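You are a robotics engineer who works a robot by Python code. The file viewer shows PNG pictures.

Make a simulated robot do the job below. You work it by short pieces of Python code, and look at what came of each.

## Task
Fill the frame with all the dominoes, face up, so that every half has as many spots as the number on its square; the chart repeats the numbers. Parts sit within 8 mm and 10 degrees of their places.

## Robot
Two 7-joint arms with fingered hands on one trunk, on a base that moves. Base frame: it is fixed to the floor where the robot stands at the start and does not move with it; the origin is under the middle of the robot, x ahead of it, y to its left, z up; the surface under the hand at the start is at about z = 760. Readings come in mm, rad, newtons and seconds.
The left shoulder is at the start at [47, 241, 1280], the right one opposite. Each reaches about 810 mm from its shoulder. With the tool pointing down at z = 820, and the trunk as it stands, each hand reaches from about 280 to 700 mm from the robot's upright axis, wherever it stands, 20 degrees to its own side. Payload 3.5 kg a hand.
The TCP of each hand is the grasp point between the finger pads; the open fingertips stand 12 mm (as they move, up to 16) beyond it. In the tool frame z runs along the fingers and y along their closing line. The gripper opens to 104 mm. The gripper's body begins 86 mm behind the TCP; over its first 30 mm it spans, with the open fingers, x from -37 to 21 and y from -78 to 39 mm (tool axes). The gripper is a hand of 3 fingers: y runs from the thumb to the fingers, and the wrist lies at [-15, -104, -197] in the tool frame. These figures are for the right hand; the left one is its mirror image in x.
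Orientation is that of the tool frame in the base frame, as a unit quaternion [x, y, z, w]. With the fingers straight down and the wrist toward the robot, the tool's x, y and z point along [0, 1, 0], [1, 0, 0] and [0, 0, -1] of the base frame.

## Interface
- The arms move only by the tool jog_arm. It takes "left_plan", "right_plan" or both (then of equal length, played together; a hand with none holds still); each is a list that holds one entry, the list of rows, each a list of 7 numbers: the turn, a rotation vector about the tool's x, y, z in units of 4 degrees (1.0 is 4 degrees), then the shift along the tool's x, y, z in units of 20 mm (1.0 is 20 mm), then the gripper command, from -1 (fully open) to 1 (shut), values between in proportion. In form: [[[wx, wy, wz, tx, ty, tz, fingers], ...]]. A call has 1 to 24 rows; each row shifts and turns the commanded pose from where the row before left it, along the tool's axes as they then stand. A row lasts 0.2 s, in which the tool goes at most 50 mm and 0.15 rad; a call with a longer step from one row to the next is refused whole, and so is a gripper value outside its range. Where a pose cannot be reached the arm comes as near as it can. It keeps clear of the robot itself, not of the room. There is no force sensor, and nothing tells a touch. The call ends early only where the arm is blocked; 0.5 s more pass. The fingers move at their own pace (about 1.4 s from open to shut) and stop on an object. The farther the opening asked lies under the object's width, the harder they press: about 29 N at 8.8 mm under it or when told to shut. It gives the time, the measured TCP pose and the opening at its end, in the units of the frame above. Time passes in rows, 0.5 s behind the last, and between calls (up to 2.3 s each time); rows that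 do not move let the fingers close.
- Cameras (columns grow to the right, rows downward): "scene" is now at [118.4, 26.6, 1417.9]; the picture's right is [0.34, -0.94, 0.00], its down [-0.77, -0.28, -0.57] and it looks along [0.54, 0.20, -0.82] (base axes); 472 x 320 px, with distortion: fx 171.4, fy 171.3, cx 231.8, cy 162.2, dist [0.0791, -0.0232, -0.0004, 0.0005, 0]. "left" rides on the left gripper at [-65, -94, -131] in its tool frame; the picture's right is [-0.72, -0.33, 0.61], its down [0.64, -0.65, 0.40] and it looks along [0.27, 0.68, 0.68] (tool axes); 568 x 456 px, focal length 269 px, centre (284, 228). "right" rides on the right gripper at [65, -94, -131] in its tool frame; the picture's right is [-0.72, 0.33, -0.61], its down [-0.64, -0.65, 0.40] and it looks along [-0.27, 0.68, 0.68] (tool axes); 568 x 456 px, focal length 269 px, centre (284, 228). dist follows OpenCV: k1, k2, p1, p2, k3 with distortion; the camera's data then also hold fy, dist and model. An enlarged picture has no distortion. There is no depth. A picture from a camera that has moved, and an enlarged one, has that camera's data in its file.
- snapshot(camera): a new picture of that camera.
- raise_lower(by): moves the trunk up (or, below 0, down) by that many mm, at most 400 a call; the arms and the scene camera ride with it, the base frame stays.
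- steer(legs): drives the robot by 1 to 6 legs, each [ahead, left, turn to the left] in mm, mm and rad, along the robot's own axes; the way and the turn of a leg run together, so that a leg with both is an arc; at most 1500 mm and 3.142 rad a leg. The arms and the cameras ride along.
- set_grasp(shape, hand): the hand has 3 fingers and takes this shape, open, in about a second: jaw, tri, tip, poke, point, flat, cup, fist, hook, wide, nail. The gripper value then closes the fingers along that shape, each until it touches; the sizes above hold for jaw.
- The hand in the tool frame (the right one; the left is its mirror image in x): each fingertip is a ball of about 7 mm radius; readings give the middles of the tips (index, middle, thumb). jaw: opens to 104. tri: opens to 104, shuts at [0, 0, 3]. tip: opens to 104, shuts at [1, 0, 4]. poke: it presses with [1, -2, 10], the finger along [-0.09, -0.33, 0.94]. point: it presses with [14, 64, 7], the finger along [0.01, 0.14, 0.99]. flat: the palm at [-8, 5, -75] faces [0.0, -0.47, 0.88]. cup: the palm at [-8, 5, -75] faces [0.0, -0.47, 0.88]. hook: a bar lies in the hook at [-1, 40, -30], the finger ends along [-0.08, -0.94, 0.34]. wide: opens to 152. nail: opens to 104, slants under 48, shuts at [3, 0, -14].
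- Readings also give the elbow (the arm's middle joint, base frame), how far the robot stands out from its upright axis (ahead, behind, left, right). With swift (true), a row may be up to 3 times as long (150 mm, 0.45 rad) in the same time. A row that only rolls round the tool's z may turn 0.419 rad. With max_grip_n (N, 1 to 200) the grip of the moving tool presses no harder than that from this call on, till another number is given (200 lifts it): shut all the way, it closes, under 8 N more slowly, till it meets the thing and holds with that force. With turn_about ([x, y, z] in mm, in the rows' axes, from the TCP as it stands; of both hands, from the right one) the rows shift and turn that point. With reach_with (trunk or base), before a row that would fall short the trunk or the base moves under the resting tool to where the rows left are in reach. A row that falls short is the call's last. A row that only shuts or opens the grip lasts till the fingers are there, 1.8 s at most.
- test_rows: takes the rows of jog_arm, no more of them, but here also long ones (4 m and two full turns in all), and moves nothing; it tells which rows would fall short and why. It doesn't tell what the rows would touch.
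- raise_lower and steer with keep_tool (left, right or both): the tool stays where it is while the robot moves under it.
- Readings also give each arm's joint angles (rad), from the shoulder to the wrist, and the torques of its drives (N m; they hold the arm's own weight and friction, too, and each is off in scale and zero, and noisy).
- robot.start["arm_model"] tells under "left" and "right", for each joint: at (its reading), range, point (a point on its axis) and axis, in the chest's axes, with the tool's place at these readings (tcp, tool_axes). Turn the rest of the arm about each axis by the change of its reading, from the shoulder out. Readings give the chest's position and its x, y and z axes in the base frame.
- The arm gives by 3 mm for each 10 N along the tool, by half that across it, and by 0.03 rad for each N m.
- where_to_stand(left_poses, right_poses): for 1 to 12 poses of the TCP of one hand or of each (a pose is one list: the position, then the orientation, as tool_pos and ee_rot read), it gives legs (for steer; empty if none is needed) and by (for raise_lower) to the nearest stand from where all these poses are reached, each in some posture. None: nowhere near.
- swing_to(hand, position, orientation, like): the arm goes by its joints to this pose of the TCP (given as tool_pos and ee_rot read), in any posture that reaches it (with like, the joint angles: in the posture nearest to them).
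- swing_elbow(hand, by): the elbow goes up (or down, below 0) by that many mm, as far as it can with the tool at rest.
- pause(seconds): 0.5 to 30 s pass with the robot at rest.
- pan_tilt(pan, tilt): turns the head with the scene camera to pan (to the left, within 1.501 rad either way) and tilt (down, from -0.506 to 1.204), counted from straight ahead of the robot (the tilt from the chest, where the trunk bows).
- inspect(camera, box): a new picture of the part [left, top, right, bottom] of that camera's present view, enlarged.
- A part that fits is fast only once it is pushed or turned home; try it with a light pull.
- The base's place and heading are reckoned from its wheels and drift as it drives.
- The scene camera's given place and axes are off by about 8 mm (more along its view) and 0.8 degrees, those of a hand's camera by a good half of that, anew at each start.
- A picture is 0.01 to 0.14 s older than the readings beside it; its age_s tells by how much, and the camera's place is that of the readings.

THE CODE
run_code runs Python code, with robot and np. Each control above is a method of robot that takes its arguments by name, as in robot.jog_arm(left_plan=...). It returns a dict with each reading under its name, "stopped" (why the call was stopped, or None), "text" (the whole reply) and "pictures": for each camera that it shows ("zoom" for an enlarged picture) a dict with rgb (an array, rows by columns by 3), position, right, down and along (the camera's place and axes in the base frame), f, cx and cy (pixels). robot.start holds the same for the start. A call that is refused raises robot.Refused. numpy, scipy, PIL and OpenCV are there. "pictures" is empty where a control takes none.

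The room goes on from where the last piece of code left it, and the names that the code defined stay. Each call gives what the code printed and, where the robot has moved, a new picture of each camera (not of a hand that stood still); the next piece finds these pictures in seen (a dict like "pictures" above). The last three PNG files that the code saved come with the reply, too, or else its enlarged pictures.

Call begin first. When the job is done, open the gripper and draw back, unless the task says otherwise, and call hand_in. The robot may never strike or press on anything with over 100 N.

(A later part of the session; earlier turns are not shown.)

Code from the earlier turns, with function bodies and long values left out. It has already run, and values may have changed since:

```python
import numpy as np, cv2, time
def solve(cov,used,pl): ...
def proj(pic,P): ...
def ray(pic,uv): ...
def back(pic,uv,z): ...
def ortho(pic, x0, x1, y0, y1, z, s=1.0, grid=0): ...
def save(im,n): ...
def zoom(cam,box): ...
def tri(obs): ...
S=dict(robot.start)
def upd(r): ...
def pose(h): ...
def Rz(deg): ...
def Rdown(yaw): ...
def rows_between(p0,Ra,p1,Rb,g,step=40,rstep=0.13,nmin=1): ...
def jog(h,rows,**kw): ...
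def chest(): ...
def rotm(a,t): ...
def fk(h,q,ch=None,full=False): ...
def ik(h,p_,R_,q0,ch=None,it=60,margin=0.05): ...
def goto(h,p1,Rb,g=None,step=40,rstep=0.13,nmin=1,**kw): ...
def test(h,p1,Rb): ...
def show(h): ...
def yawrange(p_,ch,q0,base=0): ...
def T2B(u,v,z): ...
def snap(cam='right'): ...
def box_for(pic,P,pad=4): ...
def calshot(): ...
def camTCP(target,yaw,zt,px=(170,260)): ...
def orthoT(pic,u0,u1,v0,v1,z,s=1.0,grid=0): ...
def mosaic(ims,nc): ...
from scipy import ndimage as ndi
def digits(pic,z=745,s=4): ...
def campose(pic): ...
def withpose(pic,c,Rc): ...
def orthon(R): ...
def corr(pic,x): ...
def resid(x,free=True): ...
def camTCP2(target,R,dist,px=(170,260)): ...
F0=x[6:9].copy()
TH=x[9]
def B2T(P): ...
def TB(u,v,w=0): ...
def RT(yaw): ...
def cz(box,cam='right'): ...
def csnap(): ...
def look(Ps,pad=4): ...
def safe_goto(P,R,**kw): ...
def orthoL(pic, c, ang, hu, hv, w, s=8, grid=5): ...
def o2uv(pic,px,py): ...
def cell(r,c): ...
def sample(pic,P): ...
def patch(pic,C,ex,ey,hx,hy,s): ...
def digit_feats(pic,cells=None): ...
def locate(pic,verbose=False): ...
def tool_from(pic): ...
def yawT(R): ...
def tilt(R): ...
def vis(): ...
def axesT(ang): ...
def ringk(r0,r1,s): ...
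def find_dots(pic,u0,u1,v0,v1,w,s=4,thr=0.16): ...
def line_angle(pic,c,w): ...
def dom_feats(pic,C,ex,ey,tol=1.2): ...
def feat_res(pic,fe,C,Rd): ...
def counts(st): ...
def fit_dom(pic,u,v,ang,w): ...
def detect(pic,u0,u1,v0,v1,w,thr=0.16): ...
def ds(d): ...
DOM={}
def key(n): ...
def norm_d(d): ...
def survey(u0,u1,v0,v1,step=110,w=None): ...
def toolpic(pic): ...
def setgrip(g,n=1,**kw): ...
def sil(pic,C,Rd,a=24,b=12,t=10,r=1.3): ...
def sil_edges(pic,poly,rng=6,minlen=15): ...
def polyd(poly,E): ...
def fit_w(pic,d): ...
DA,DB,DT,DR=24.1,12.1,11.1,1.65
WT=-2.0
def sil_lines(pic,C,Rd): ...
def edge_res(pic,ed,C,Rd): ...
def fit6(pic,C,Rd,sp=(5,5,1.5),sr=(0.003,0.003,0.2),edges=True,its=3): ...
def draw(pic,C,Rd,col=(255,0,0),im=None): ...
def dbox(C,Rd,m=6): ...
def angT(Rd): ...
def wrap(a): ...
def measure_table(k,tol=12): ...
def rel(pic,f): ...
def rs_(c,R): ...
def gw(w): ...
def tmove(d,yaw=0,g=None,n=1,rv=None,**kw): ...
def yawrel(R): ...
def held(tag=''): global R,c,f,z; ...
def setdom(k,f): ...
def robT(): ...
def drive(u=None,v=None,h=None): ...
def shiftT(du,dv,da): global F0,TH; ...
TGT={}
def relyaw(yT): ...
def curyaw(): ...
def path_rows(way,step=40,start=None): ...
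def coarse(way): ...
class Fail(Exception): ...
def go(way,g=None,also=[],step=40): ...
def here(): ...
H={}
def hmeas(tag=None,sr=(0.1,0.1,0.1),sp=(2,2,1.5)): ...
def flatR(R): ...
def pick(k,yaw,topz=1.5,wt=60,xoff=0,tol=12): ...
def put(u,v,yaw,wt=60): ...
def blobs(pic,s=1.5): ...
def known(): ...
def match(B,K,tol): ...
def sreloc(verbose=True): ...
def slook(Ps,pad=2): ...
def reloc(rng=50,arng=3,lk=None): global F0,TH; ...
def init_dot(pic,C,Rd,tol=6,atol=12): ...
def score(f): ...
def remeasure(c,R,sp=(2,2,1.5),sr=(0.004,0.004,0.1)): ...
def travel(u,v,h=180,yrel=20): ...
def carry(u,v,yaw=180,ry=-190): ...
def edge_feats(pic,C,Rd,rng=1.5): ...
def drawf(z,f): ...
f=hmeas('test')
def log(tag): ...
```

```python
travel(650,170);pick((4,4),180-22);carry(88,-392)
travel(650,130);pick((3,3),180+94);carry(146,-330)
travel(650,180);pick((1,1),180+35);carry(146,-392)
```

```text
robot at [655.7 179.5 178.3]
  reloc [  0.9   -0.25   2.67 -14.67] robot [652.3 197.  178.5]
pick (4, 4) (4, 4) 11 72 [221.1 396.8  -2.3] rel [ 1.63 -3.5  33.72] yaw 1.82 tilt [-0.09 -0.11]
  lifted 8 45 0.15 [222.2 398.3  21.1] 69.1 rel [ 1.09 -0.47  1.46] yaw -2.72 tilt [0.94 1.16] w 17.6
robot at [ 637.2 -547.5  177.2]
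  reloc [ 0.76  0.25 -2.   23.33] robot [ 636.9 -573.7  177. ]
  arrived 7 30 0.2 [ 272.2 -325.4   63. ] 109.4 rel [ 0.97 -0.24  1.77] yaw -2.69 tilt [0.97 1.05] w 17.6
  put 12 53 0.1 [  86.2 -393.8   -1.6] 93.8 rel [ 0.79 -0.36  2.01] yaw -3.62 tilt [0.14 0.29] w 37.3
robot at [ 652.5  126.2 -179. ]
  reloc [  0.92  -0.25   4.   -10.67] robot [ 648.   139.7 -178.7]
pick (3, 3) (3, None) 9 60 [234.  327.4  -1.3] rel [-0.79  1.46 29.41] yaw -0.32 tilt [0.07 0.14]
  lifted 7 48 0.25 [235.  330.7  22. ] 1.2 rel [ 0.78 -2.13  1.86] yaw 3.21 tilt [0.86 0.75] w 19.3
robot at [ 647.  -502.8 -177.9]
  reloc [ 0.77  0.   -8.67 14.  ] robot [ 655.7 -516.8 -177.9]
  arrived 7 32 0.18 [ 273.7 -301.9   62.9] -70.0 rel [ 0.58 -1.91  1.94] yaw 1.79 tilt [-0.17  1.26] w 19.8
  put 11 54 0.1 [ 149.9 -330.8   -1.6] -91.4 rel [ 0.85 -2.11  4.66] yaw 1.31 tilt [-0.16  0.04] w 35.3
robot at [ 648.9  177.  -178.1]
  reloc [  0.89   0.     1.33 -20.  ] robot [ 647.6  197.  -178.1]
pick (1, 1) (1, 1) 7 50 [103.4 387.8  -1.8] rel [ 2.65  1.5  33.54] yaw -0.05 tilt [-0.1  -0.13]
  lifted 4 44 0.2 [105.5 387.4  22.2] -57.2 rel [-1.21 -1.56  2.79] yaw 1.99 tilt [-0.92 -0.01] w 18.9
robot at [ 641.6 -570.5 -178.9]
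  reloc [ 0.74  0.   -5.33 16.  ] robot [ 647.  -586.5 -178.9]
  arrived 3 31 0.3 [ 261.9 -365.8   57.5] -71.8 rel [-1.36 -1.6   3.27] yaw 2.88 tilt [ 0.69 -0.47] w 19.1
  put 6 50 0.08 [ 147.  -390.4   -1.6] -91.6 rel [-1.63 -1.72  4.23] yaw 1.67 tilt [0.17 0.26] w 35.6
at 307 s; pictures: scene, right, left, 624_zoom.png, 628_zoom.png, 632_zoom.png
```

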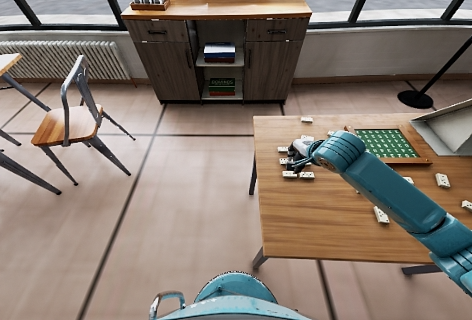

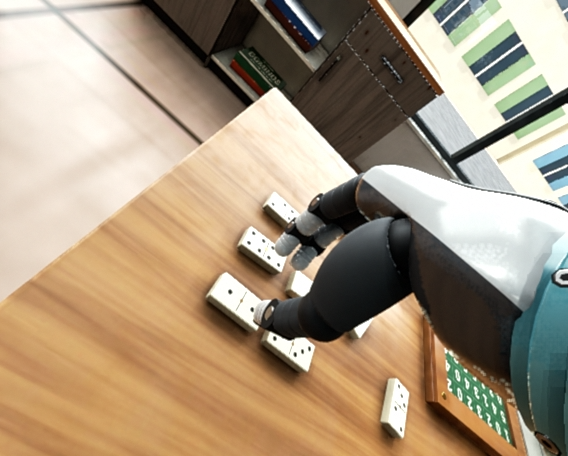

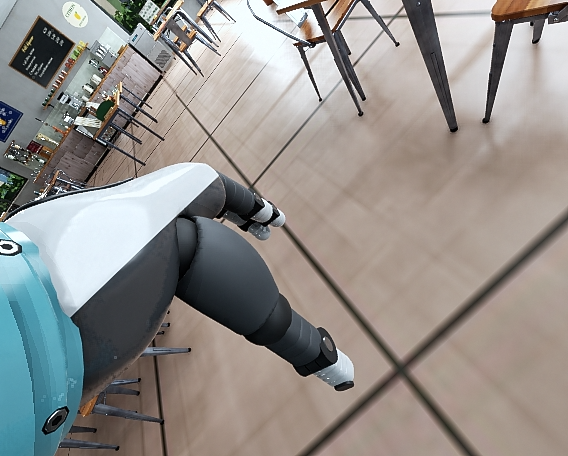

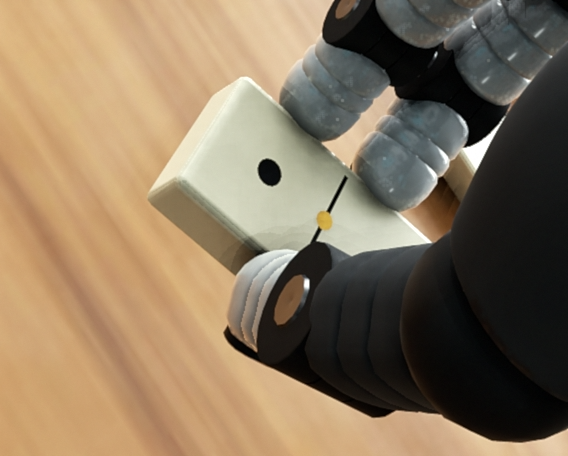

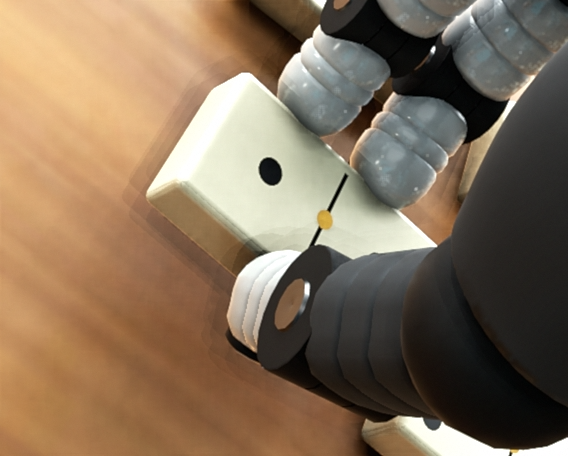

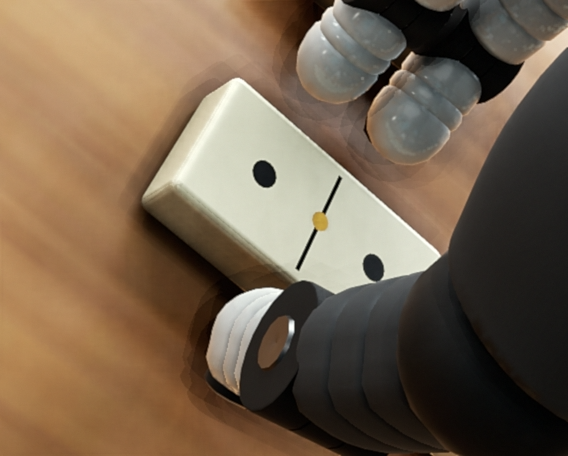

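```python
travel(650,60);pick((0,2),180+64);carry(204,-392)
travel(650,70);pick((1,2),180+15);put(235,290,180-60);pick((1,2),180+120);carry(204,-330)
travel(650,20);pick((3,4),180+71);put(250,250,180+130);pick((3,4),180-50);carry(262,-330)
```

```text
robot at [ 652.3   40.2 -179.6]
  reloc [  0.93   0.25   2.   -20.67] robot [ 650.5   58.  -179.9]
pick (0, 2) (2, 0) 7 53 [128.5 262.3  -1.8] rel [ 4.32  4.28 33.3 ] yaw 0.02 tilt [-0.02 -0.04]
  lifted 4 38 0.25 [126.6 261.5  22.7] -29.6 rel [-0.18 -0.73  0.98] yaw 3.64 tilt [-0.7   1.43] w 18.4
robot at [ 656.4 -578.8 -179. ]
  reloc [ 0.74  0.   -4.   15.33] robot [ 660.4 -594.1 -179. ]
  arrived 5 32 0.11 [ 276.4 -363.9   65.2] -72.9 rel [-0.12 -0.87  1.29] yaw 3.93 tilt [0.31 0.8 ] w 18.6
  put 7 47 0.09 [ 203.3 -391.9   -2.9] -94.2 rel [-0.36  0.64 -0.16] yaw 4.18 tilt [ 0.23 -0.15] w 38.6
robot at [ 650.5   64.6 -179.9]
  reloc [  0.91  -0.25  -0.67 -16.67] robot [ 650.9   84.1 -179.7]
pick (1, 2) (2, 1) 7 60 [226.6 258.2  -1.6] rel [ 1.21  1.13 31.54] yaw -0.31 tilt [0.19 0.  ]
  lifted 4 44 0.19 [227.9 256.1  22.5] 107.3 rel [ 0.77 -1.11  0.9 ] yaw -2.09 tilt [0.4  0.98] w 18.5
  put 8 71 0.08 [233.5 290.2  -1.4] 31.3 rel [ 0.81 -0.53 -0.51] yaw -1.06 tilt [-0.16  0.44] w 38.4
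pick (1, 2) (2, 1) 8 69 [233.4 290.   -1.2] rel [ 0.96  2.53 29.77] yaw -0.11 tilt [0.1  0.22]
  lifted 5 49 0.22 [233.1 291.4  20.5] 29.0 rel [-1.16 -2.48  2.66] yaw 2.53 tilt [-1.77 -1.26] w 20.1
robot at [ 654.3 -501.  -179.1]
  reloc [ 0.79  0.   -4.   10.  ] robot [ 658.3 -511.  -179.1]
  arrived 5 31 0.17 [ 278.6 -281.3   61.9] -73.3 rel [-0.95 -2.72  2.52] yaw 3.24 tilt [ 3.04 -1.6 ] w 21.8
  put 8 47 0.09 [ 206.5 -326.9   -1.4] -91.4 rel [-0.88 -1.99  1.72] yaw 1.37 tilt [0.12 0.26] w 34.7
robot at [ 648.5   20.  -179.2]
  reloc [  0.91   0.     2.   -10.67] robot [ 646.5   30.6 -179.2]
pick (3, 4) (4, 3) 12 44 [350.1 191.6  -1.8] rel [ 1.13  2.08 31.7 ] yaw 0.16 tilt [0.15 0.01]
  lifted 8 37 0.28 [351.7 191.3  22.4] -19.4 rel [ 0.07 -0.07  1.5 ] yaw 0.42 tilt [-0.04  1.83] w 19.8
  put 12 46 0.08 [248.4 251.1  -2.2] 38.8 rel [ 0.42 -0.8   0.84] yaw 0.88 tilt [0.07 0.52] w 33.6
pick (3, 4) (None, 3) 10 67 [250.  250.5  -1.9] rel [-1.5   2.62 28.95] yaw -0.20 tilt [-0.03 -0.14]
  lifted 7 43 0.12 [252.2 252.4  21.8] 39.7 rel [-0.2  -1.35  0.88] yaw -0.93 tilt [1.34 0.23] w 19.3
robot at [ 647.2 -485.6 -179.9]
  reloc [ 0.79  0.   -2.   14.  ] robot [ 649.2 -499.6 -179.9]
  arrived 8 32 0.23 [ 269.9 -273.4   66.3] 112.3 rel [-0.67 -1.07  1.21] yaw -2.13 tilt [1.25 0.46] w 19.2
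  put 11 47 0.11 [ 261.4 -330.1   -0.9] 91.9 rel [-0.79 -1.03  0.29] yaw -2.02 tilt [0.03 0.26] w 34.6
at 417 s; pictures: scene, right, left, 803_zoom.png, 807_zoom.png, 811_zoom.png
```

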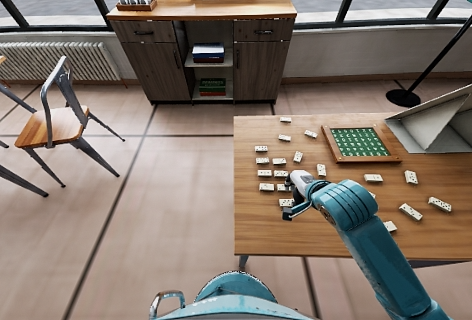

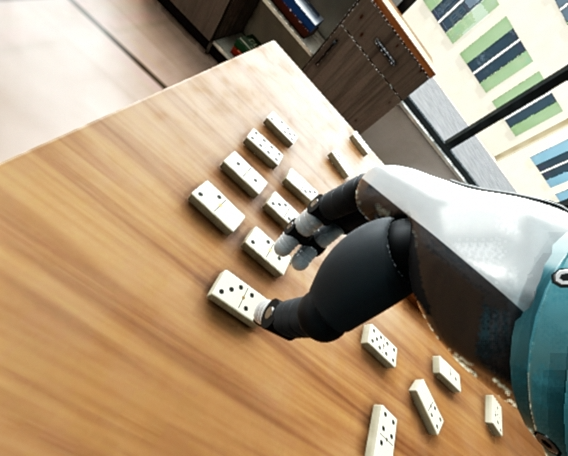

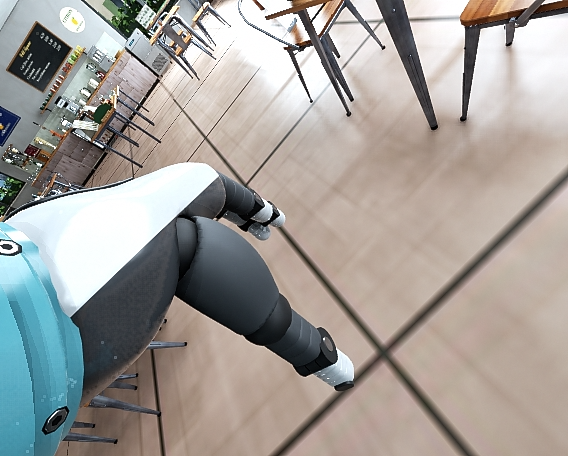

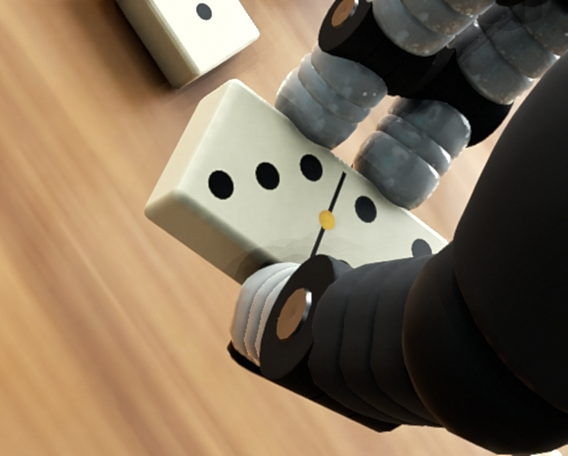

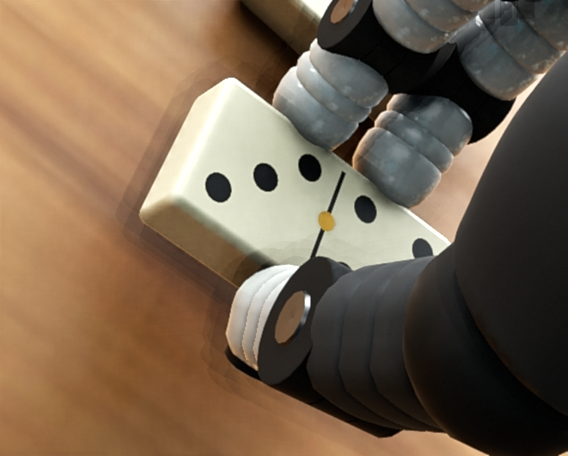

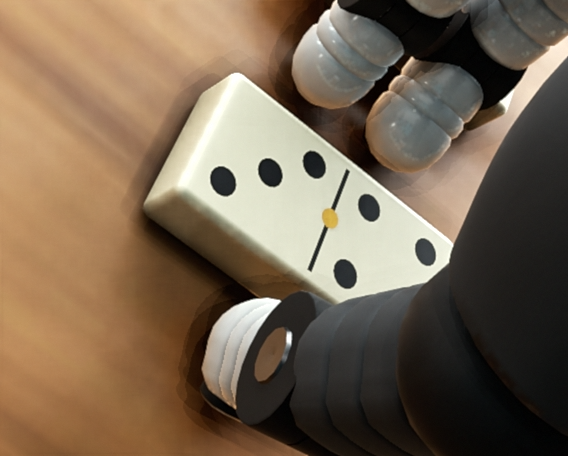

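```python
def travel(u,v,h=180,yrel=20):
    u0,v0,w0,y0=here();ru,rv,rh=robT()
    if w0<60: go([(u0,v0,65,y0)])
    P=np.array([ru,rv])+(Rz(rh)@[380,-230,0])[:2]
    go([(P[0],P[1],65,rh+yrel)])
    drive(u,v,h if abs(wrap(rh-h))>3 else None)
    if not reloc():
        ru,rv,rh=robT();P=np.array([ru,rv])+(Rz(rh)@[330,-430,0])[:2]
        go([(P[0],P[1],65,rh+30)])
        if not reloc(): sreloc()
travel(650,-40);pick((1,3),180+69);put(250,230,180+130);pick((1,3),180-50);carry(30,-330)
travel(650,-100);pick((3,5),180-39);carry(146,-268)
travel(650,-200);pick((2,2),180-54);carry(204,-268)
```

```text
robot at [652.8 -56.2 179.4]
  reloc [ 0.92  0.    0.67 -7.33] robot [652.2 -48.9 179.4]
pick (1, 3) (3, 1) 9 30 [162.3 110.5  -1.6] rel [-0.72  3.74 30.3 ] yaw -0.39 tilt [ 0.26 -0.3 ]
  lifted 7 34 0.19 [163.3 110.7  21.5] -19.4 rel [ 0.61 -1.32  1.23] yaw -0.97 tilt [0.17 1.04] w 19.5
  put 9 57 0.08 [251.1 231.1  -1.4] 41.1 rel [ 0.49 -0.68 -0.6 ] yaw -1.27 tilt [0.08 0.37] w 40.6
pick (1, 3) (None, 1) 6 69 [252.3 230.   -1.6] rel [-0.87  0.9  33.73] yaw -0.22 tilt [0.26 0.06]
  lifted 4 26 0.09 [251.5 230.7  22.9] 41.2 rel [1.47 0.22 0.67] yaw 0.24 tilt [-0.94  1.52] w 22.1
robot at [ 655.6 -519.8  179.9]
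  reloc [0.78 0.25 0.67 8.67] robot [ 652.6 -531.3  179.6]
  arrived 4 22 0.16 [ 274.9 -304.2   63.9] 107.7 rel [1.33 0.54 0.77] yaw 1.67 tilt [1.01 2.22] w 23.3
  put 9 50 0.13 [  30.6 -329.7   -0.7] 89.5 rel [0.81 0.49 2.39] yaw 0.70 tilt [0.05 0.11] w 34.9
robot at [ 650.3 -101.   179.2]
  reloc [  0.91   0.     2.   -10.  ] robot [648.3 -91.  179.2]
pick (3, 5) (None, 3) 9 69 [260.5 139.8  -0.9] rel [-0.69 -1.37 31.75] yaw -0.08 tilt [ 0.23 -0.19]
  lifted 8 30 0.1 [261.3 139.1  21.5] 50.4 rel [0.67 0.18 0.85] yaw 0.34 tilt [-0.99  1.93] w 21.7
robot at [ 650.6 -465.1  179.2]
  reloc [ 0.79  0.   -3.33  9.33] robot [ 653.9 -474.5  179.2]
  arrived 7 28 0.2 [ 273.  -240.6   65.4] 108.5 rel [0.58 0.13 1.06] yaw 0.31 tilt [-0.02  1.45] w 22.1
  put 12 47 0.18 [ 144.8 -269.1   -0.5] 89.8 rel [ 0.84 -0.18 -0.09] yaw 0.36 tilt [ 0.22 -0.07] w 36.0
robot at [ 646.4 -208.2  179.1]
  reloc [ 0.85  0.    0.67 -8.  ] robot [ 645.7 -200.2  179.1]
Traceback (most recent call last):
  File "code51", line 13, in <module>
    travel(650,-200);pick((2,2),180-54);carry(204,-268)
                     ~~~~^^^^^^^^^^^^^^
  File "code41", line 57, in pick
    if any(g_ is not None and g_!=e for g_,e in zip(got,exp)): raise Fail('spots %s, expected %s'%(got,exp))
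                                                               ^^^^^^^^^^^^^^^^^^^^^^^^^^^^^^^^^^^^^^^^^^^^^
Fail: spots (0, 2), expected (2, 2)
at 489 s; pictures: scene, right, left, 923_zoom.png, 931_zoom.png, 935_zoom.png
```

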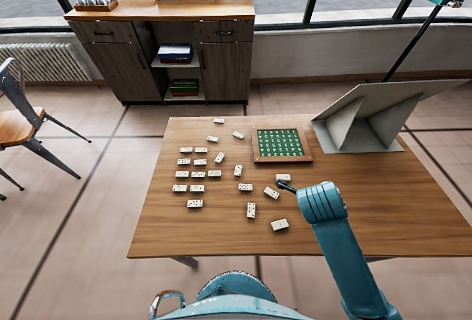

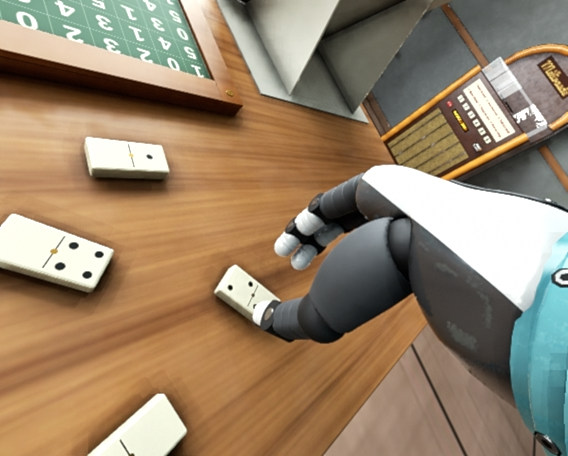

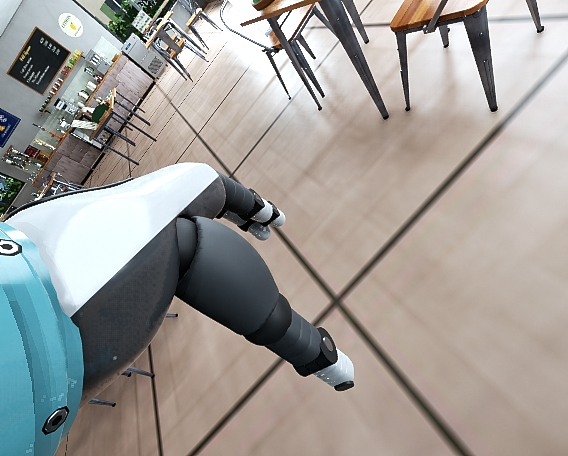

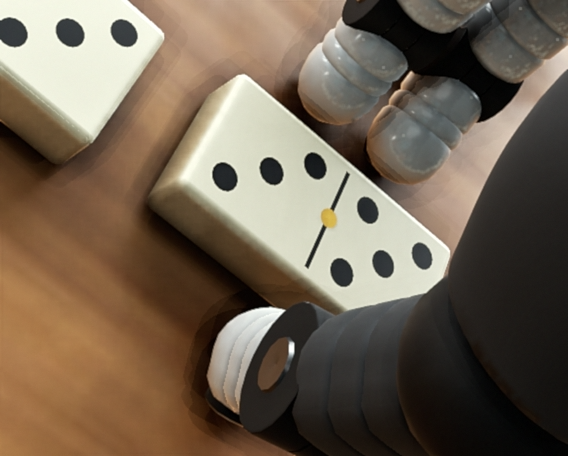

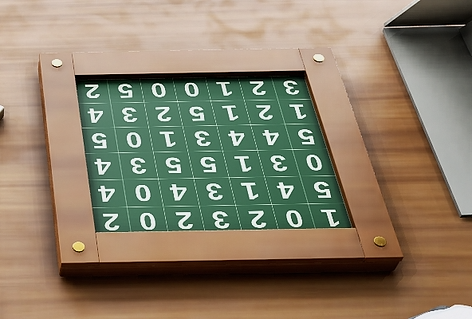

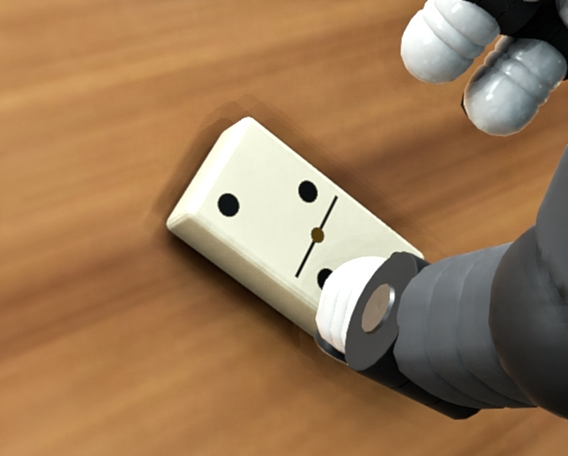

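```python
def pick(k,yaw,topz=1.5,wt=60,xoff=0,tol=12,ztol=0.5):
    d=DOM[k];yaw=yaw+((d['a']+90-yaw+90)%180-90)
    u0,v0,w0,y0=here();hu,hv=np.array([d['u'],d['v']])-12*np.array([np.cos(np.radians(yaw)),np.sin(np.radians(yaw))])
    way=([(u0,v0,wt,y0)] if w0<wt-10 else [])+[(hu,hv,max(wt,min(w0,wt+40)),yaw),(hu,hv,30,yaw)]
    go(way,g=gw(37),also=[(d['u'],d['v'],-3,yaw)])
    f,z=measure_table(k,tol);H['z']=z
    if f is None or len(f['fe'])<3: raise Fail('tile not found')
    exp=d['n'];got=f['n'];c,R=rel(z,f);vis_=0 if R[0,0]>0 else 1
    if got[vis_]!=exp[vis_]: raise Fail('spots %s, expected %s'%(got,exp))
    setdom(k,f);H.update(k=k)
    print('pick',k,got,len(f['fe']),len(f['ed']),B2T(f['C']).round(1),rs_(c,R))
    if abs(B2T(f['C'])[2]-WT)>3.5: raise Fail('height odd')
    tg=np.array([xoff,0,topz]);yr=yawrel(R)
    tmove([c[0]-xoff,c[1],c[2]-topz-13],yr,n=int(abs(yr)//7)+2);H.update(c=tg+[0,0,13],R=flatR(Rz(-yr)@R))
    hmeas(sr=(0.004,0.004,0.1));yr=yawrel(H['R'])
    tmove(H['c']-tg-[0,0,0.3],yr,n=2);H.update(c=tg+[0,0,0.3],R=flatR(Rz(-yr)@H['R']))
    for i in range(10):
        hmeas(sr=(0.004,0.004,0.1));e=H['c']-tg
        if abs(e[0])<1.5 and abs(e[1])<1.2 and abs(e[2])<ztol and abs(yawrel(H['R']))<1.5: break
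        yr=yawrel(H['R']);tmove(e,yr);H.update(c=tg.copy(),R=flatR(Rz(-yr)@H['R']))
    c0=H['c'].copy()
    setgrip(1.0,max_grip_n=GN)
    tmove([0,0,-24],n=4);hmeas('lifted (%d, z was %.1f)'%(i,c0[2]))
    if not 15<S['right_gripper_width']<26 or abs(H['c'][2]-topz)>2.5: raise Fail('grip odd')
GN=6
pick((2,2),180-54);carry(204,-268)
travel(650,-270);pick((0,0),180+15);carry(262,-268)
travel(650,-350);pick((2,4),180+82);put(262,-206,180)
```

```text
pick (2, 2) (2, 2) 9 78 [285.4  39.   -0.9] rel [ 0.41 12.69 30.39] yaw -0.02 tilt [-0.11  0.21]
  lifted (3, z was 1.7) 5 27 0.11 [286.9  38.2  24.1] 34.6 rel [-0.1  -1.47  1.61] yaw 1.33 tilt [1.03 0.79] w 19.6
robot at [ 656.5 -457.   179.8]
  reloc [ 0.81  0.   -0.67  6.67] robot [ 657.1 -463.7  179.8]
  arrived 5 30 0.19 [ 273.7 -231.8   63.3] 108.9 rel [-0.38 -1.02  2.22] yaw 0.63 tilt [0.23 1.09] w 19.1
  put 9 44 0.14 [ 202.8 -266.7   -1.2] 89.5 rel [-0.51 -1.08  1.7 ] yaw 0.58 tilt [0.08 0.09] w 33.6
robot at [ 646.7 -265.2  179.3]
  reloc [ 0.84 -0.25  0.   -4.  ] robot [ 647.9 -258.4  179.6]
Traceback (most recent call last):
  File "code52", line 27, in <module>
    travel(650,-270);pick((0,0),180+15);carry(262,-268)
                     ~~~~^^^^^^^^^^^^^^
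  File "code52", line 5, in pick
    go(way,g=gw(37),also=[(d['u'],d['v'],-3,yaw)])
    ~~^^^^^^^^^^^^^^^^^^^^^^^^^^^^^^^^^^^^^^^^^^^^
  File "code41", line 31, in go
    if not t.startswith('every'): raise Fail('unreachable %s: %s'%(np.round(way[-1]),t[:300]))
                                  ^^^^^^^^^^^^^^^^^^^^^^^^^^^^^^^^^^^^^^^^^^^^^^^^^^^^^^^^^^^^
Fail: unreachable [343. -51.  30. 195.]: right hand would fall short: row 1, 2 (row 1: joint 4 at its end (1 is at the shoulder); short by 44.0 mm and 0.035 rad; another posture of the arm reaches the last pose; with reach_with the robot looks for a place from which the rows are in reach)
right fingertips at the last pose, as now bent (bas
at 510 s; pictures: scene, right, left, 972_zoom.png, 976_zoom.png, 984_zoom.png
```

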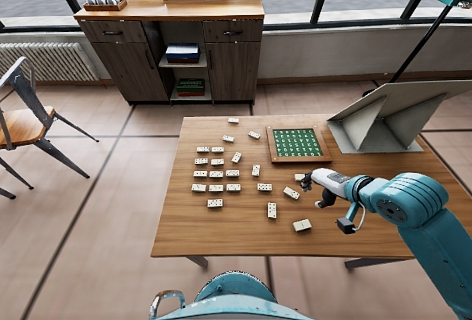

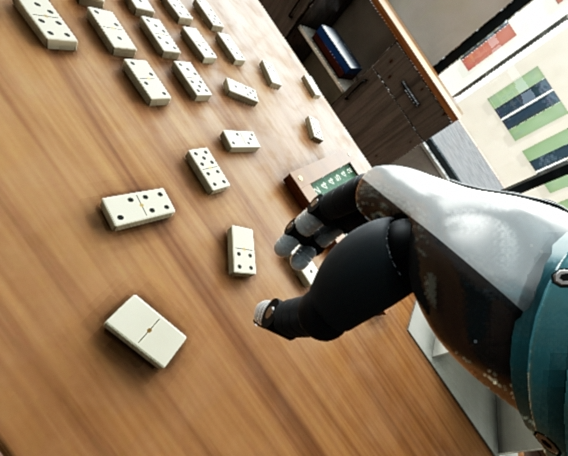

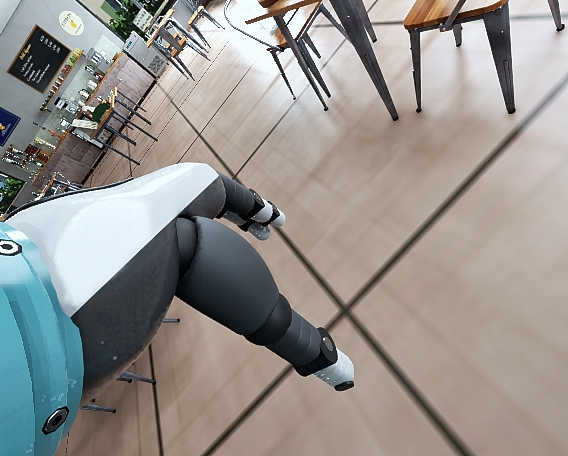

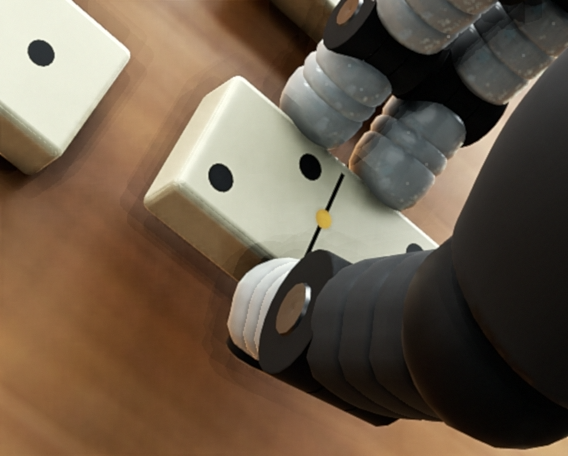

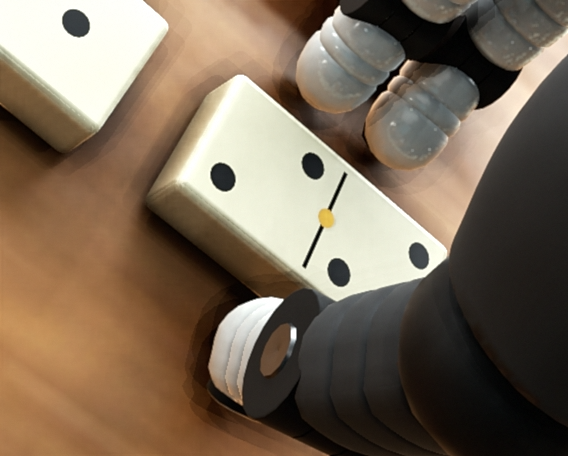

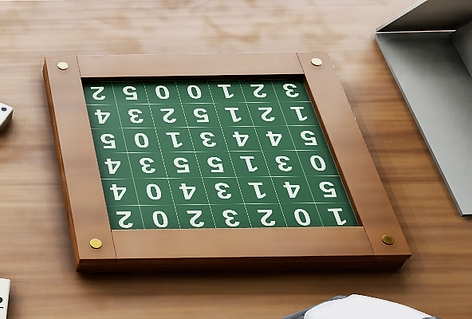

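```python
travel(720,-330);pick((0,0),180+15);put(262,-268,180)
pick((2,4),180+82);put(262,-206,180)
go([(280,-50,65,210)])
zS=slook([TB(a,b,WT) for a in(-170,370) for b in(-480,150)])
im=orthoT(zS,-220,400,-520,200,F0[2]+WT,1.4,50)
for k,d in DOM.items(): cv2.putText(im,TGT[k]['name'],(int((200-d['v'])*1.4)-4,int((400-d['u'])*1.4)-18),0,0.5,(0,0,255),2)
save(im,'o1.png')
```

```text
robot at [ 717.4 -334.7  179.7]
  reloc [ 0.84  0.25 -0.67  2.  ] robot [ 716.6 -339.8  179.4]
pick (0, 0) (0, 0) 5 51 [332.6 -56.9  -0.8] rel [ 0.83 11.93 32.25] yaw 1.00 tilt [0.19 0.11]
  lifted (1, z was 1.5) 4 43 0.11 [330.3 -57.3  24. ] 101.7 rel [ 0.38 -0.48  0.95] yaw 2.46 tilt [1.14 0.91] w 19.8
  put 5 48 0.08 [ 264.  -268.4   -1.5] 90.7 rel [ 0.19 -0.78  1.91] yaw -0.30 tilt [-0.16 -0.1 ] w 34.8
pick (2, 4) (4, 2) 11 52 [ 287.  -142.2   -2.4] rel [ 2.93 17.14 32.52] yaw 0.12 tilt [-0.09  0.05]
  lifted (3, z was 1.8) 6 35 0.18 [ 286.  -141.    21.8] 170.5 rel [-0.22 -0.93  1.65] yaw 0.84 tilt [ 0.42 -0.16] w 18.2
  put 10 49 0.11 [ 263.2 -206.4   -1.8] 89.4 rel [-0.61 -0.87  4.36] yaw 0.69 tilt [ 0.12 -0.1 ] w 35.2
at 542 s; pictures: scene, right, left, o1.png
```

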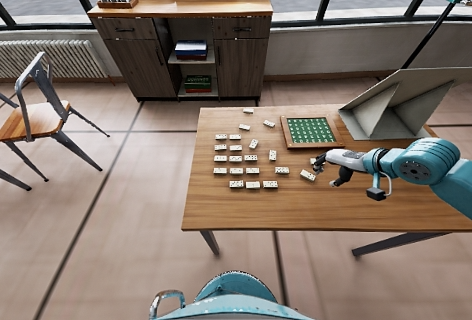

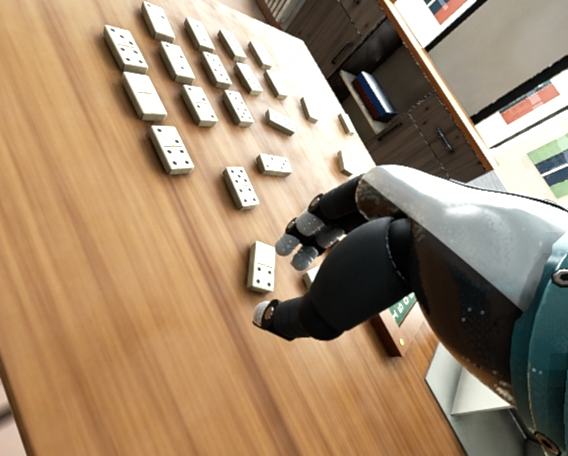

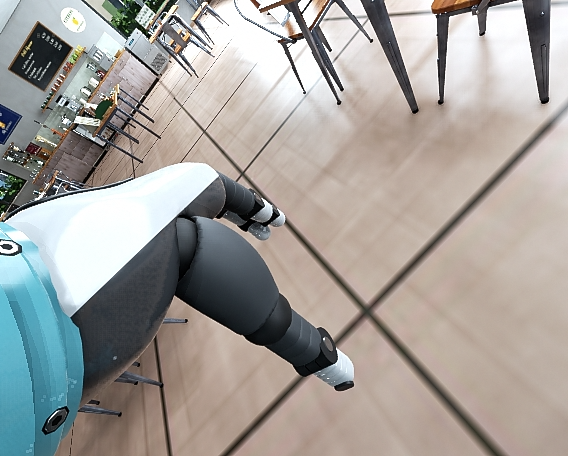

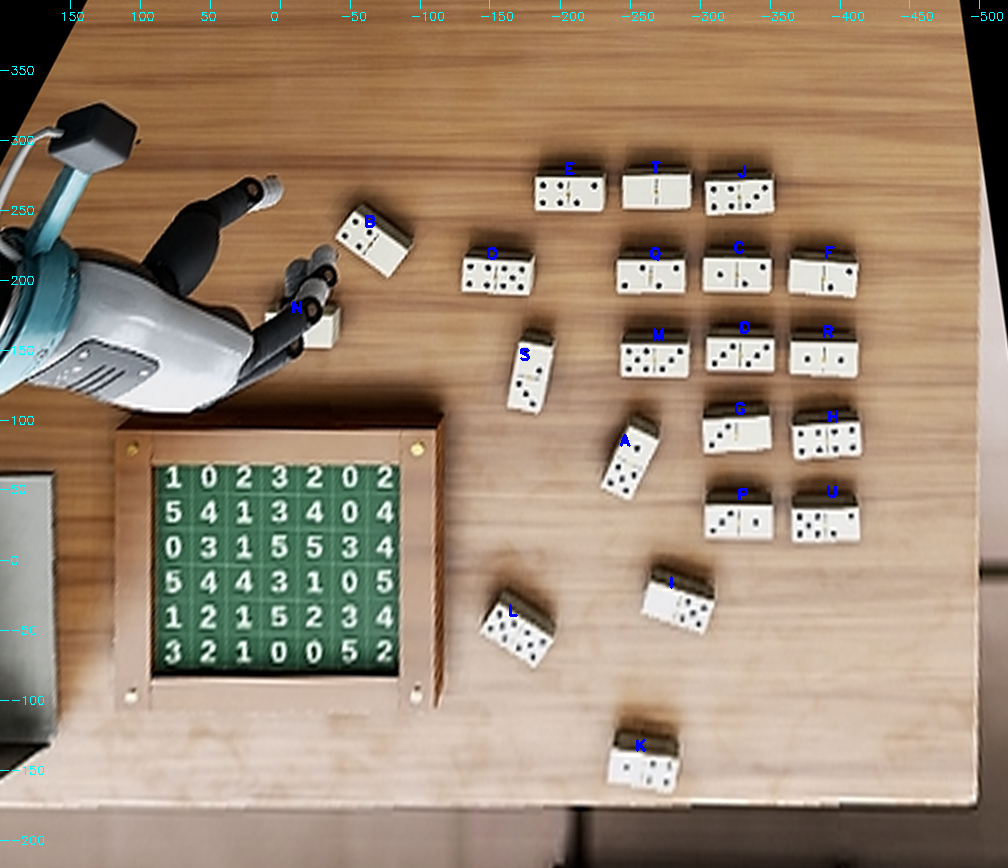

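```python
go([(330,-10,200,220)])
upd(robot.raise_lower(by=250));show('right');show('left')
drive(790,870,-90)
drive(-520,890,-10)
```

```text
right [759.7, 322.2, 1220.6] [0.959, -0.285, 0.001, 0.0] w 35.1 [[7.7, 24.9, 4.2], [-8.4, 25.8, 3.9], [0.4, -26.0, 2.9]] q [0.389, 1.379, -0.318, 2.103, 1.529, -1.072, -0.133] t 547.4
left [1370.5, -589.0, 1279.2] [0.998, 0.056, 0.001, 0.003] w 103.8 [[-6.2, 58.3, 2.9], [11.0, 58.7, 3.6], [0.4, -59.2, 1.9]] q [-0.173, 0.773, 1.59, 1.913, 0.281, -2.012, 0.077] t 547.4
robot at [772.5 853.2 -87.3]
robot at [-539.7  894.2   -7.3]
at 567 s; pictures: scene, right, left
```

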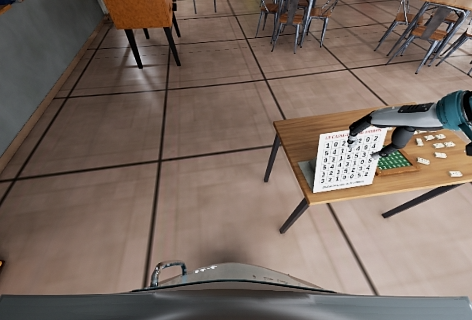

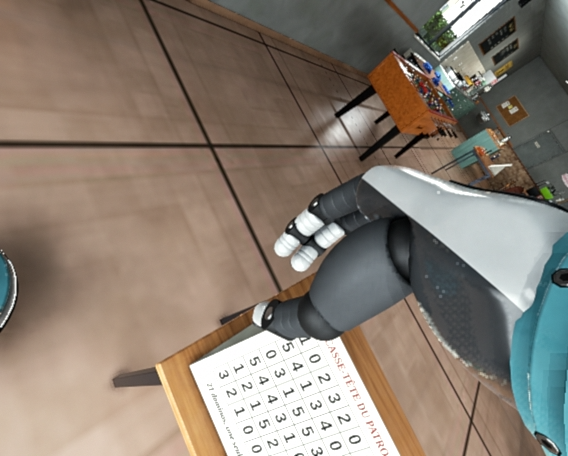

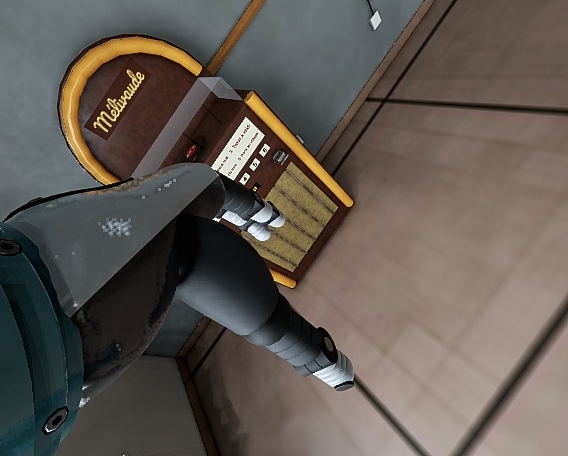

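```python
drive(-570,20,20)
reloc(rng=90,arng=5)
```

```text
robot at [-587.7   17.1   19.2]
  reloc [  0.91   1.75  38.67 -10.67] robot [-625.6   45.7   17.4]
at 573 s; pictures: scene, right, left, 1063_zoom.png
```

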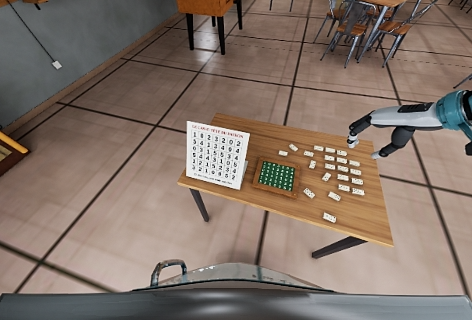

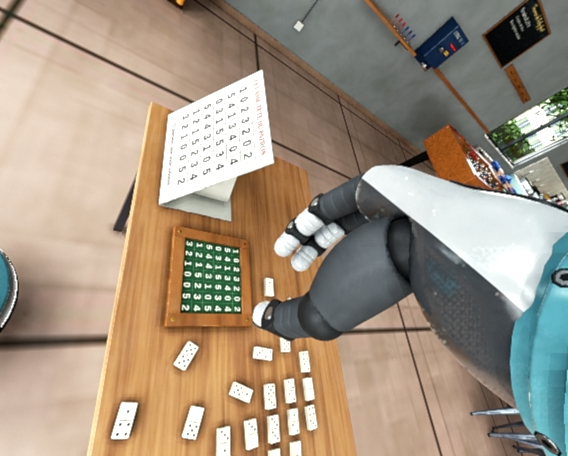

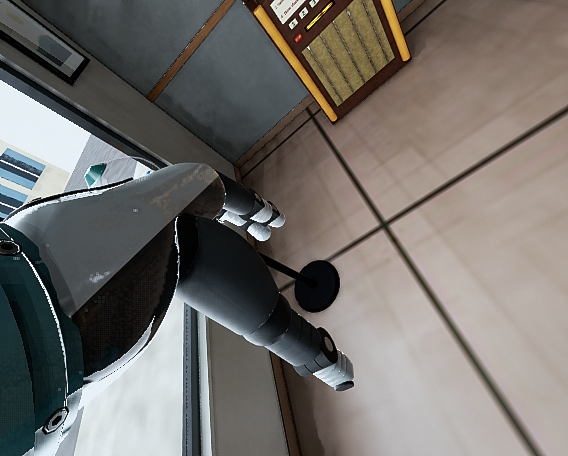

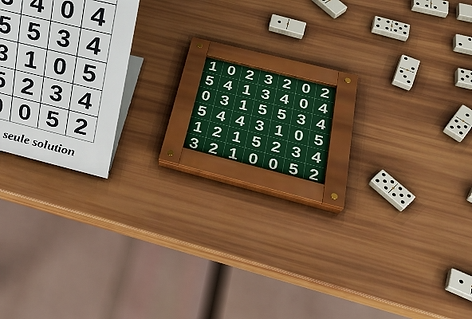

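```python
drive(-462,10,20)
reloc(rng=40,arng=2)
upd(robot.raise_lower(by=-240));print(np.round(here(),1),S['chest position'])
upd(robot.pan_tilt(pan=-0.35,tilt=0.95))
Ls=[]
for wp in((30,-30,90,70),(40,20,60,100),(50,-50,70,40),(50,0,90,120)):
    go([wp]);z=look([TB(a,b) for a in(-78,78) for b in(-90,90)])
    if not Ls: reloc(rng=15,arng=1,lk=look)
    q,so=locate(z,True);Ls.append((z,q))
```

```text
robot at [-468.    10.2   19.6]
  reloc [ 0.88 -0.25 -2.    2.  ] robot [-466.1    6.2   19.8]
[  14.9 -169.4  205.8   60.3] [72.5, 126.4, 1194.9]
  reloc [ 0.92  0.    1.67 -0.33] robot [-467.7    6.5   19.8]
n 41 rms 0.97 e [-0.5656 -0.2904  1.6802 -0.0012 -0.0004  0.0002]
n 38 rms 1.03 e [-0.0197  0.3152 -0.9173 -0.001   0.0004  0.0029]
n 41 rms 1.19 e [ 0.4703 -0.314   1.1124 -0.001   0.0029 -0.    ]
n 41 rms 0.84 e [ 0.88    1.421  -0.838  -0.0007  0.0001  0.0016]
at 588 s; pictures: scene, right, left, 1079_zoom.png, 1083_zoom.png, 1087_zoom.png
```

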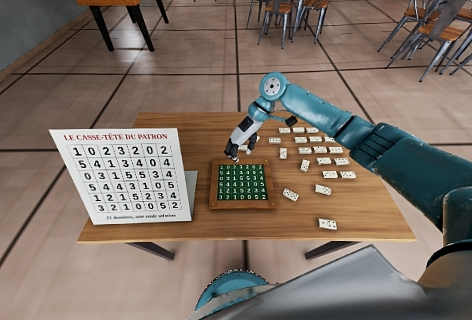

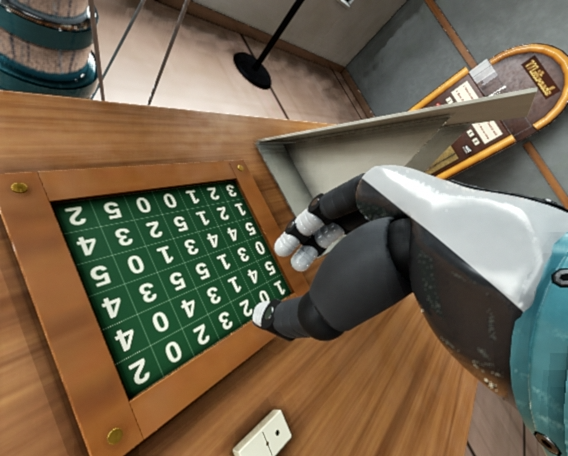

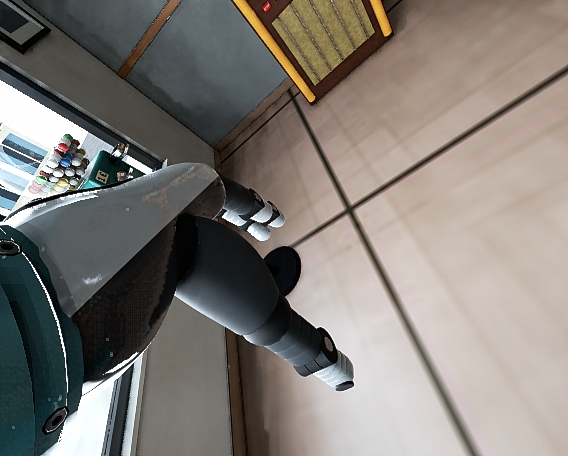

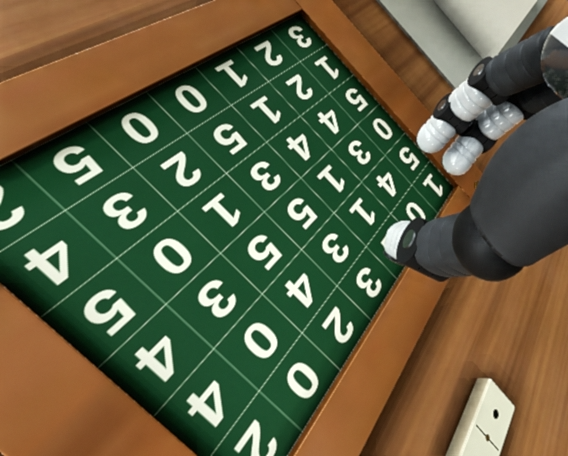

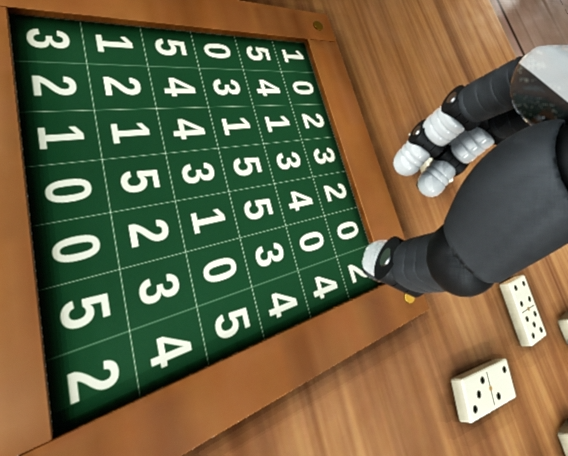

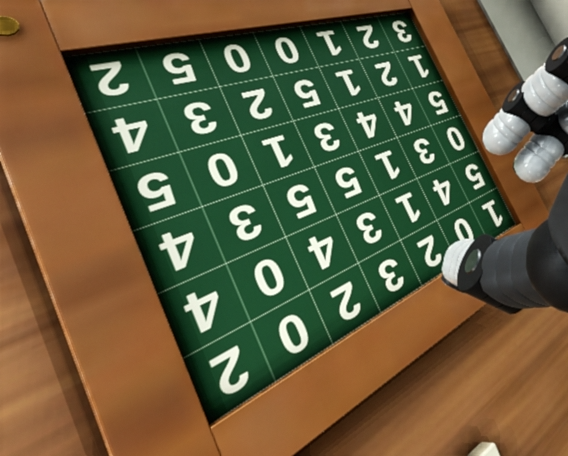

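```python
ds_=[];
for z,q in Ls:
    p1,R1=campose(z);p2,R2=campose(q);dR=R1@R2.T;Fn=p1+dR@(F0-p2);ds_.append(np.r_[B2T(Fn),np.degrees(np.arctan2(dR[1,0],dR[0,0]))])
print(np.round(ds_,2));m=np.mean(ds_,0)
LsT=[]
for z,q in Ls:
    c_,R_=campose(q);LsT.append((q,B2T(c_),Rz(-TH)@R_))
F0=TB(*m[:3]);TH+=m[3];print(F0,TH)
LV=[withpose(q,TB(*c_),Rz(TH)@R_) for q,c_,R_ in LsT]
import inspect as _i
GRIPW=None
def close():
    if GRIPW is None: setgrip(1.0,max_grip_n=GN)
    else: setgrip(gw(GRIPW),n=3,max_grip_n=200)
def pick(k,yaw,topz=1.5,wt=60,xoff=0,tol=12,ztol=0.5):
    d=DOM[k];yaw=yaw+((d['a']+90-yaw+90)%180-90)
    u0,v0,w0,y0=here();hu,hv=np.array([d['u'],d['v']])-12*np.array([np.cos(np.radians(yaw)),np.sin(np.radians(yaw))])
    way=([(u0,v0,wt,y0)] if w0<wt-10 else [])+[(hu,hv,max(wt,min(w0,wt+40)),yaw),(hu,hv,30,yaw)]
    go(way,g=gw(37),also=[(d['u'],d['v'],-3,yaw)])
    f,z=measure_table(k,tol);H['z']=z
    if f is None or len(f['fe'])<3: raise Fail('tile not found')
    exp=d['n'];got=f['n'];c,R=rel(z,f);vis_=0 if R[0,0]>0 else 1
    if got[vis_]!=exp[vis_]: raise Fail('spots %s, expected %s'%(got,exp))
    setdom(k,f);H.update(k=k)
    print('pick',k,got,len(f['fe']),len(f['ed']),B2T(f['C']).round(1),rs_(c,R))
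    if abs(B2T(f['C'])[2]-WT)>3.5: raise Fail('height odd')
    tg=np.array([xoff,0,topz]);yr=yawrel(R)
    tmove([c[0]-xoff,c[1],c[2]-topz-13],yr,n=int(abs(yr)//7)+2);H.update(c=tg+[0,0,13],R=flatR(Rz(-yr)@R))
    hmeas(sr=(0.004,0.004,0.1));yr=yawrel(H['R'])
    tmove(H['c']-tg-[0,0,0.3],yr,n=2);H.update(c=tg+[0,0,0.3],R=flatR(Rz(-yr)@H['R']))
    for i in range(12):
        hmeas(sr=(0.004,0.004,0.1));e=H['c']-tg
        if abs(e[0])<1.5 and abs(e[1])<1.2 and abs(e[2])<ztol and abs(yawrel(H['R']))<1.5: break
        yr=yawrel(H['R']);tmove(e,yr);H.update(c=tg.copy(),R=flatR(Rz(-yr)@H['R']))
    c0=H['c'].copy()
    close()
    tmove([0,0,-LIFT],n=4);hmeas('lifted (%d, z was %.1f)'%(i,c0[2]))
    if not 15<S['right_gripper_width']<26 or abs(H['c'][2]-topz)>2.5: raise Fail('grip odd')
GRIPW=19.5;LIFT=8
pick((1,5),64,topz=2.6,xoff=1)
for i in range(5):
    upd(robot.pause(seconds=2));hmeas('wait');print(S['right_fingertips'])
save(drawf(H['z'],H['f']),'o1.png')
```

```text
[[-0.24 -0.86  1.49  0.04]
 [-0.06  0.86 -0.46  0.15]
 [-1.72 -0.07  0.23  0.1 ]
 [-1.79  0.4  -0.49  0.09]]
[476.95364159 238.13591991 774.24239313] 18.612315023308764
pick (1, 5) (5, 1) 11 77 [  70.2 -246.9   -2.6] rel [-2.04 13.53 33.64] yaw 0.22 tilt [0.01 0.01]
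  lifted (0, z was 2.4) 8 45 0.14 [  69.7 -245.9    6.4] 154.1 rel [1.14 0.99 1.56] yaw -0.46 tilt [0.48 2.65] w 22.5
  wait 8 44 0.19 [  69.8 -245.8    6.5] 154.2 rel [1.06 0.98 1.52] yaw -0.57 tilt [-0.21  1.65] w 22.5
[[8.1, 18.9, 3.4], [-7.6, 18.0, 3.5], [0.0, -16.0, 1.8]]
  wait 8 45 0.19 [  69.7 -245.9    6.5] 154.2 rel [1.05 0.99 1.54] yaw -0.59 tilt [-0.22  1.64] w 22.5
[[8.1, 18.9, 3.4], [-7.6, 18.0, 3.5], [0.0, -16.0, 1.8]]
  wait 9 45 0.19 [  69.7 -245.8    6. ] 154.5 rel [1.11 1.08 2.05] yaw -0.90 tilt [-0.79  0.77] w 21.1
[[7.9, 17.9, 4.4], [-8.0, 19.5, 4.0], [0.3, -17.0, 2.9]]
  wait 9 46 0.15 [  69.7 -245.8    6.1] 154.4 rel [1.17 1.06 1.92] yaw -0.71 tilt [0.48 2.13] w 21.3
[[9.7, 17.7, 4.6], [-8.1, 18.6, 3.8], [-0.6, -16.1, 3.0]]
  wait 9 45 0.1 [  69.2 -246.     6.2] 154.1 rel [1.44 0.66 1.77] yaw -0.42 tilt [-0.79  1.7 ] w 22.5
[[9.7, 17.7, 4.6], [-8.6, 18.1, 3.1], [0.0, -17.5, 3.1]]
at 605 s; pictures: scene, right, o1.png
```

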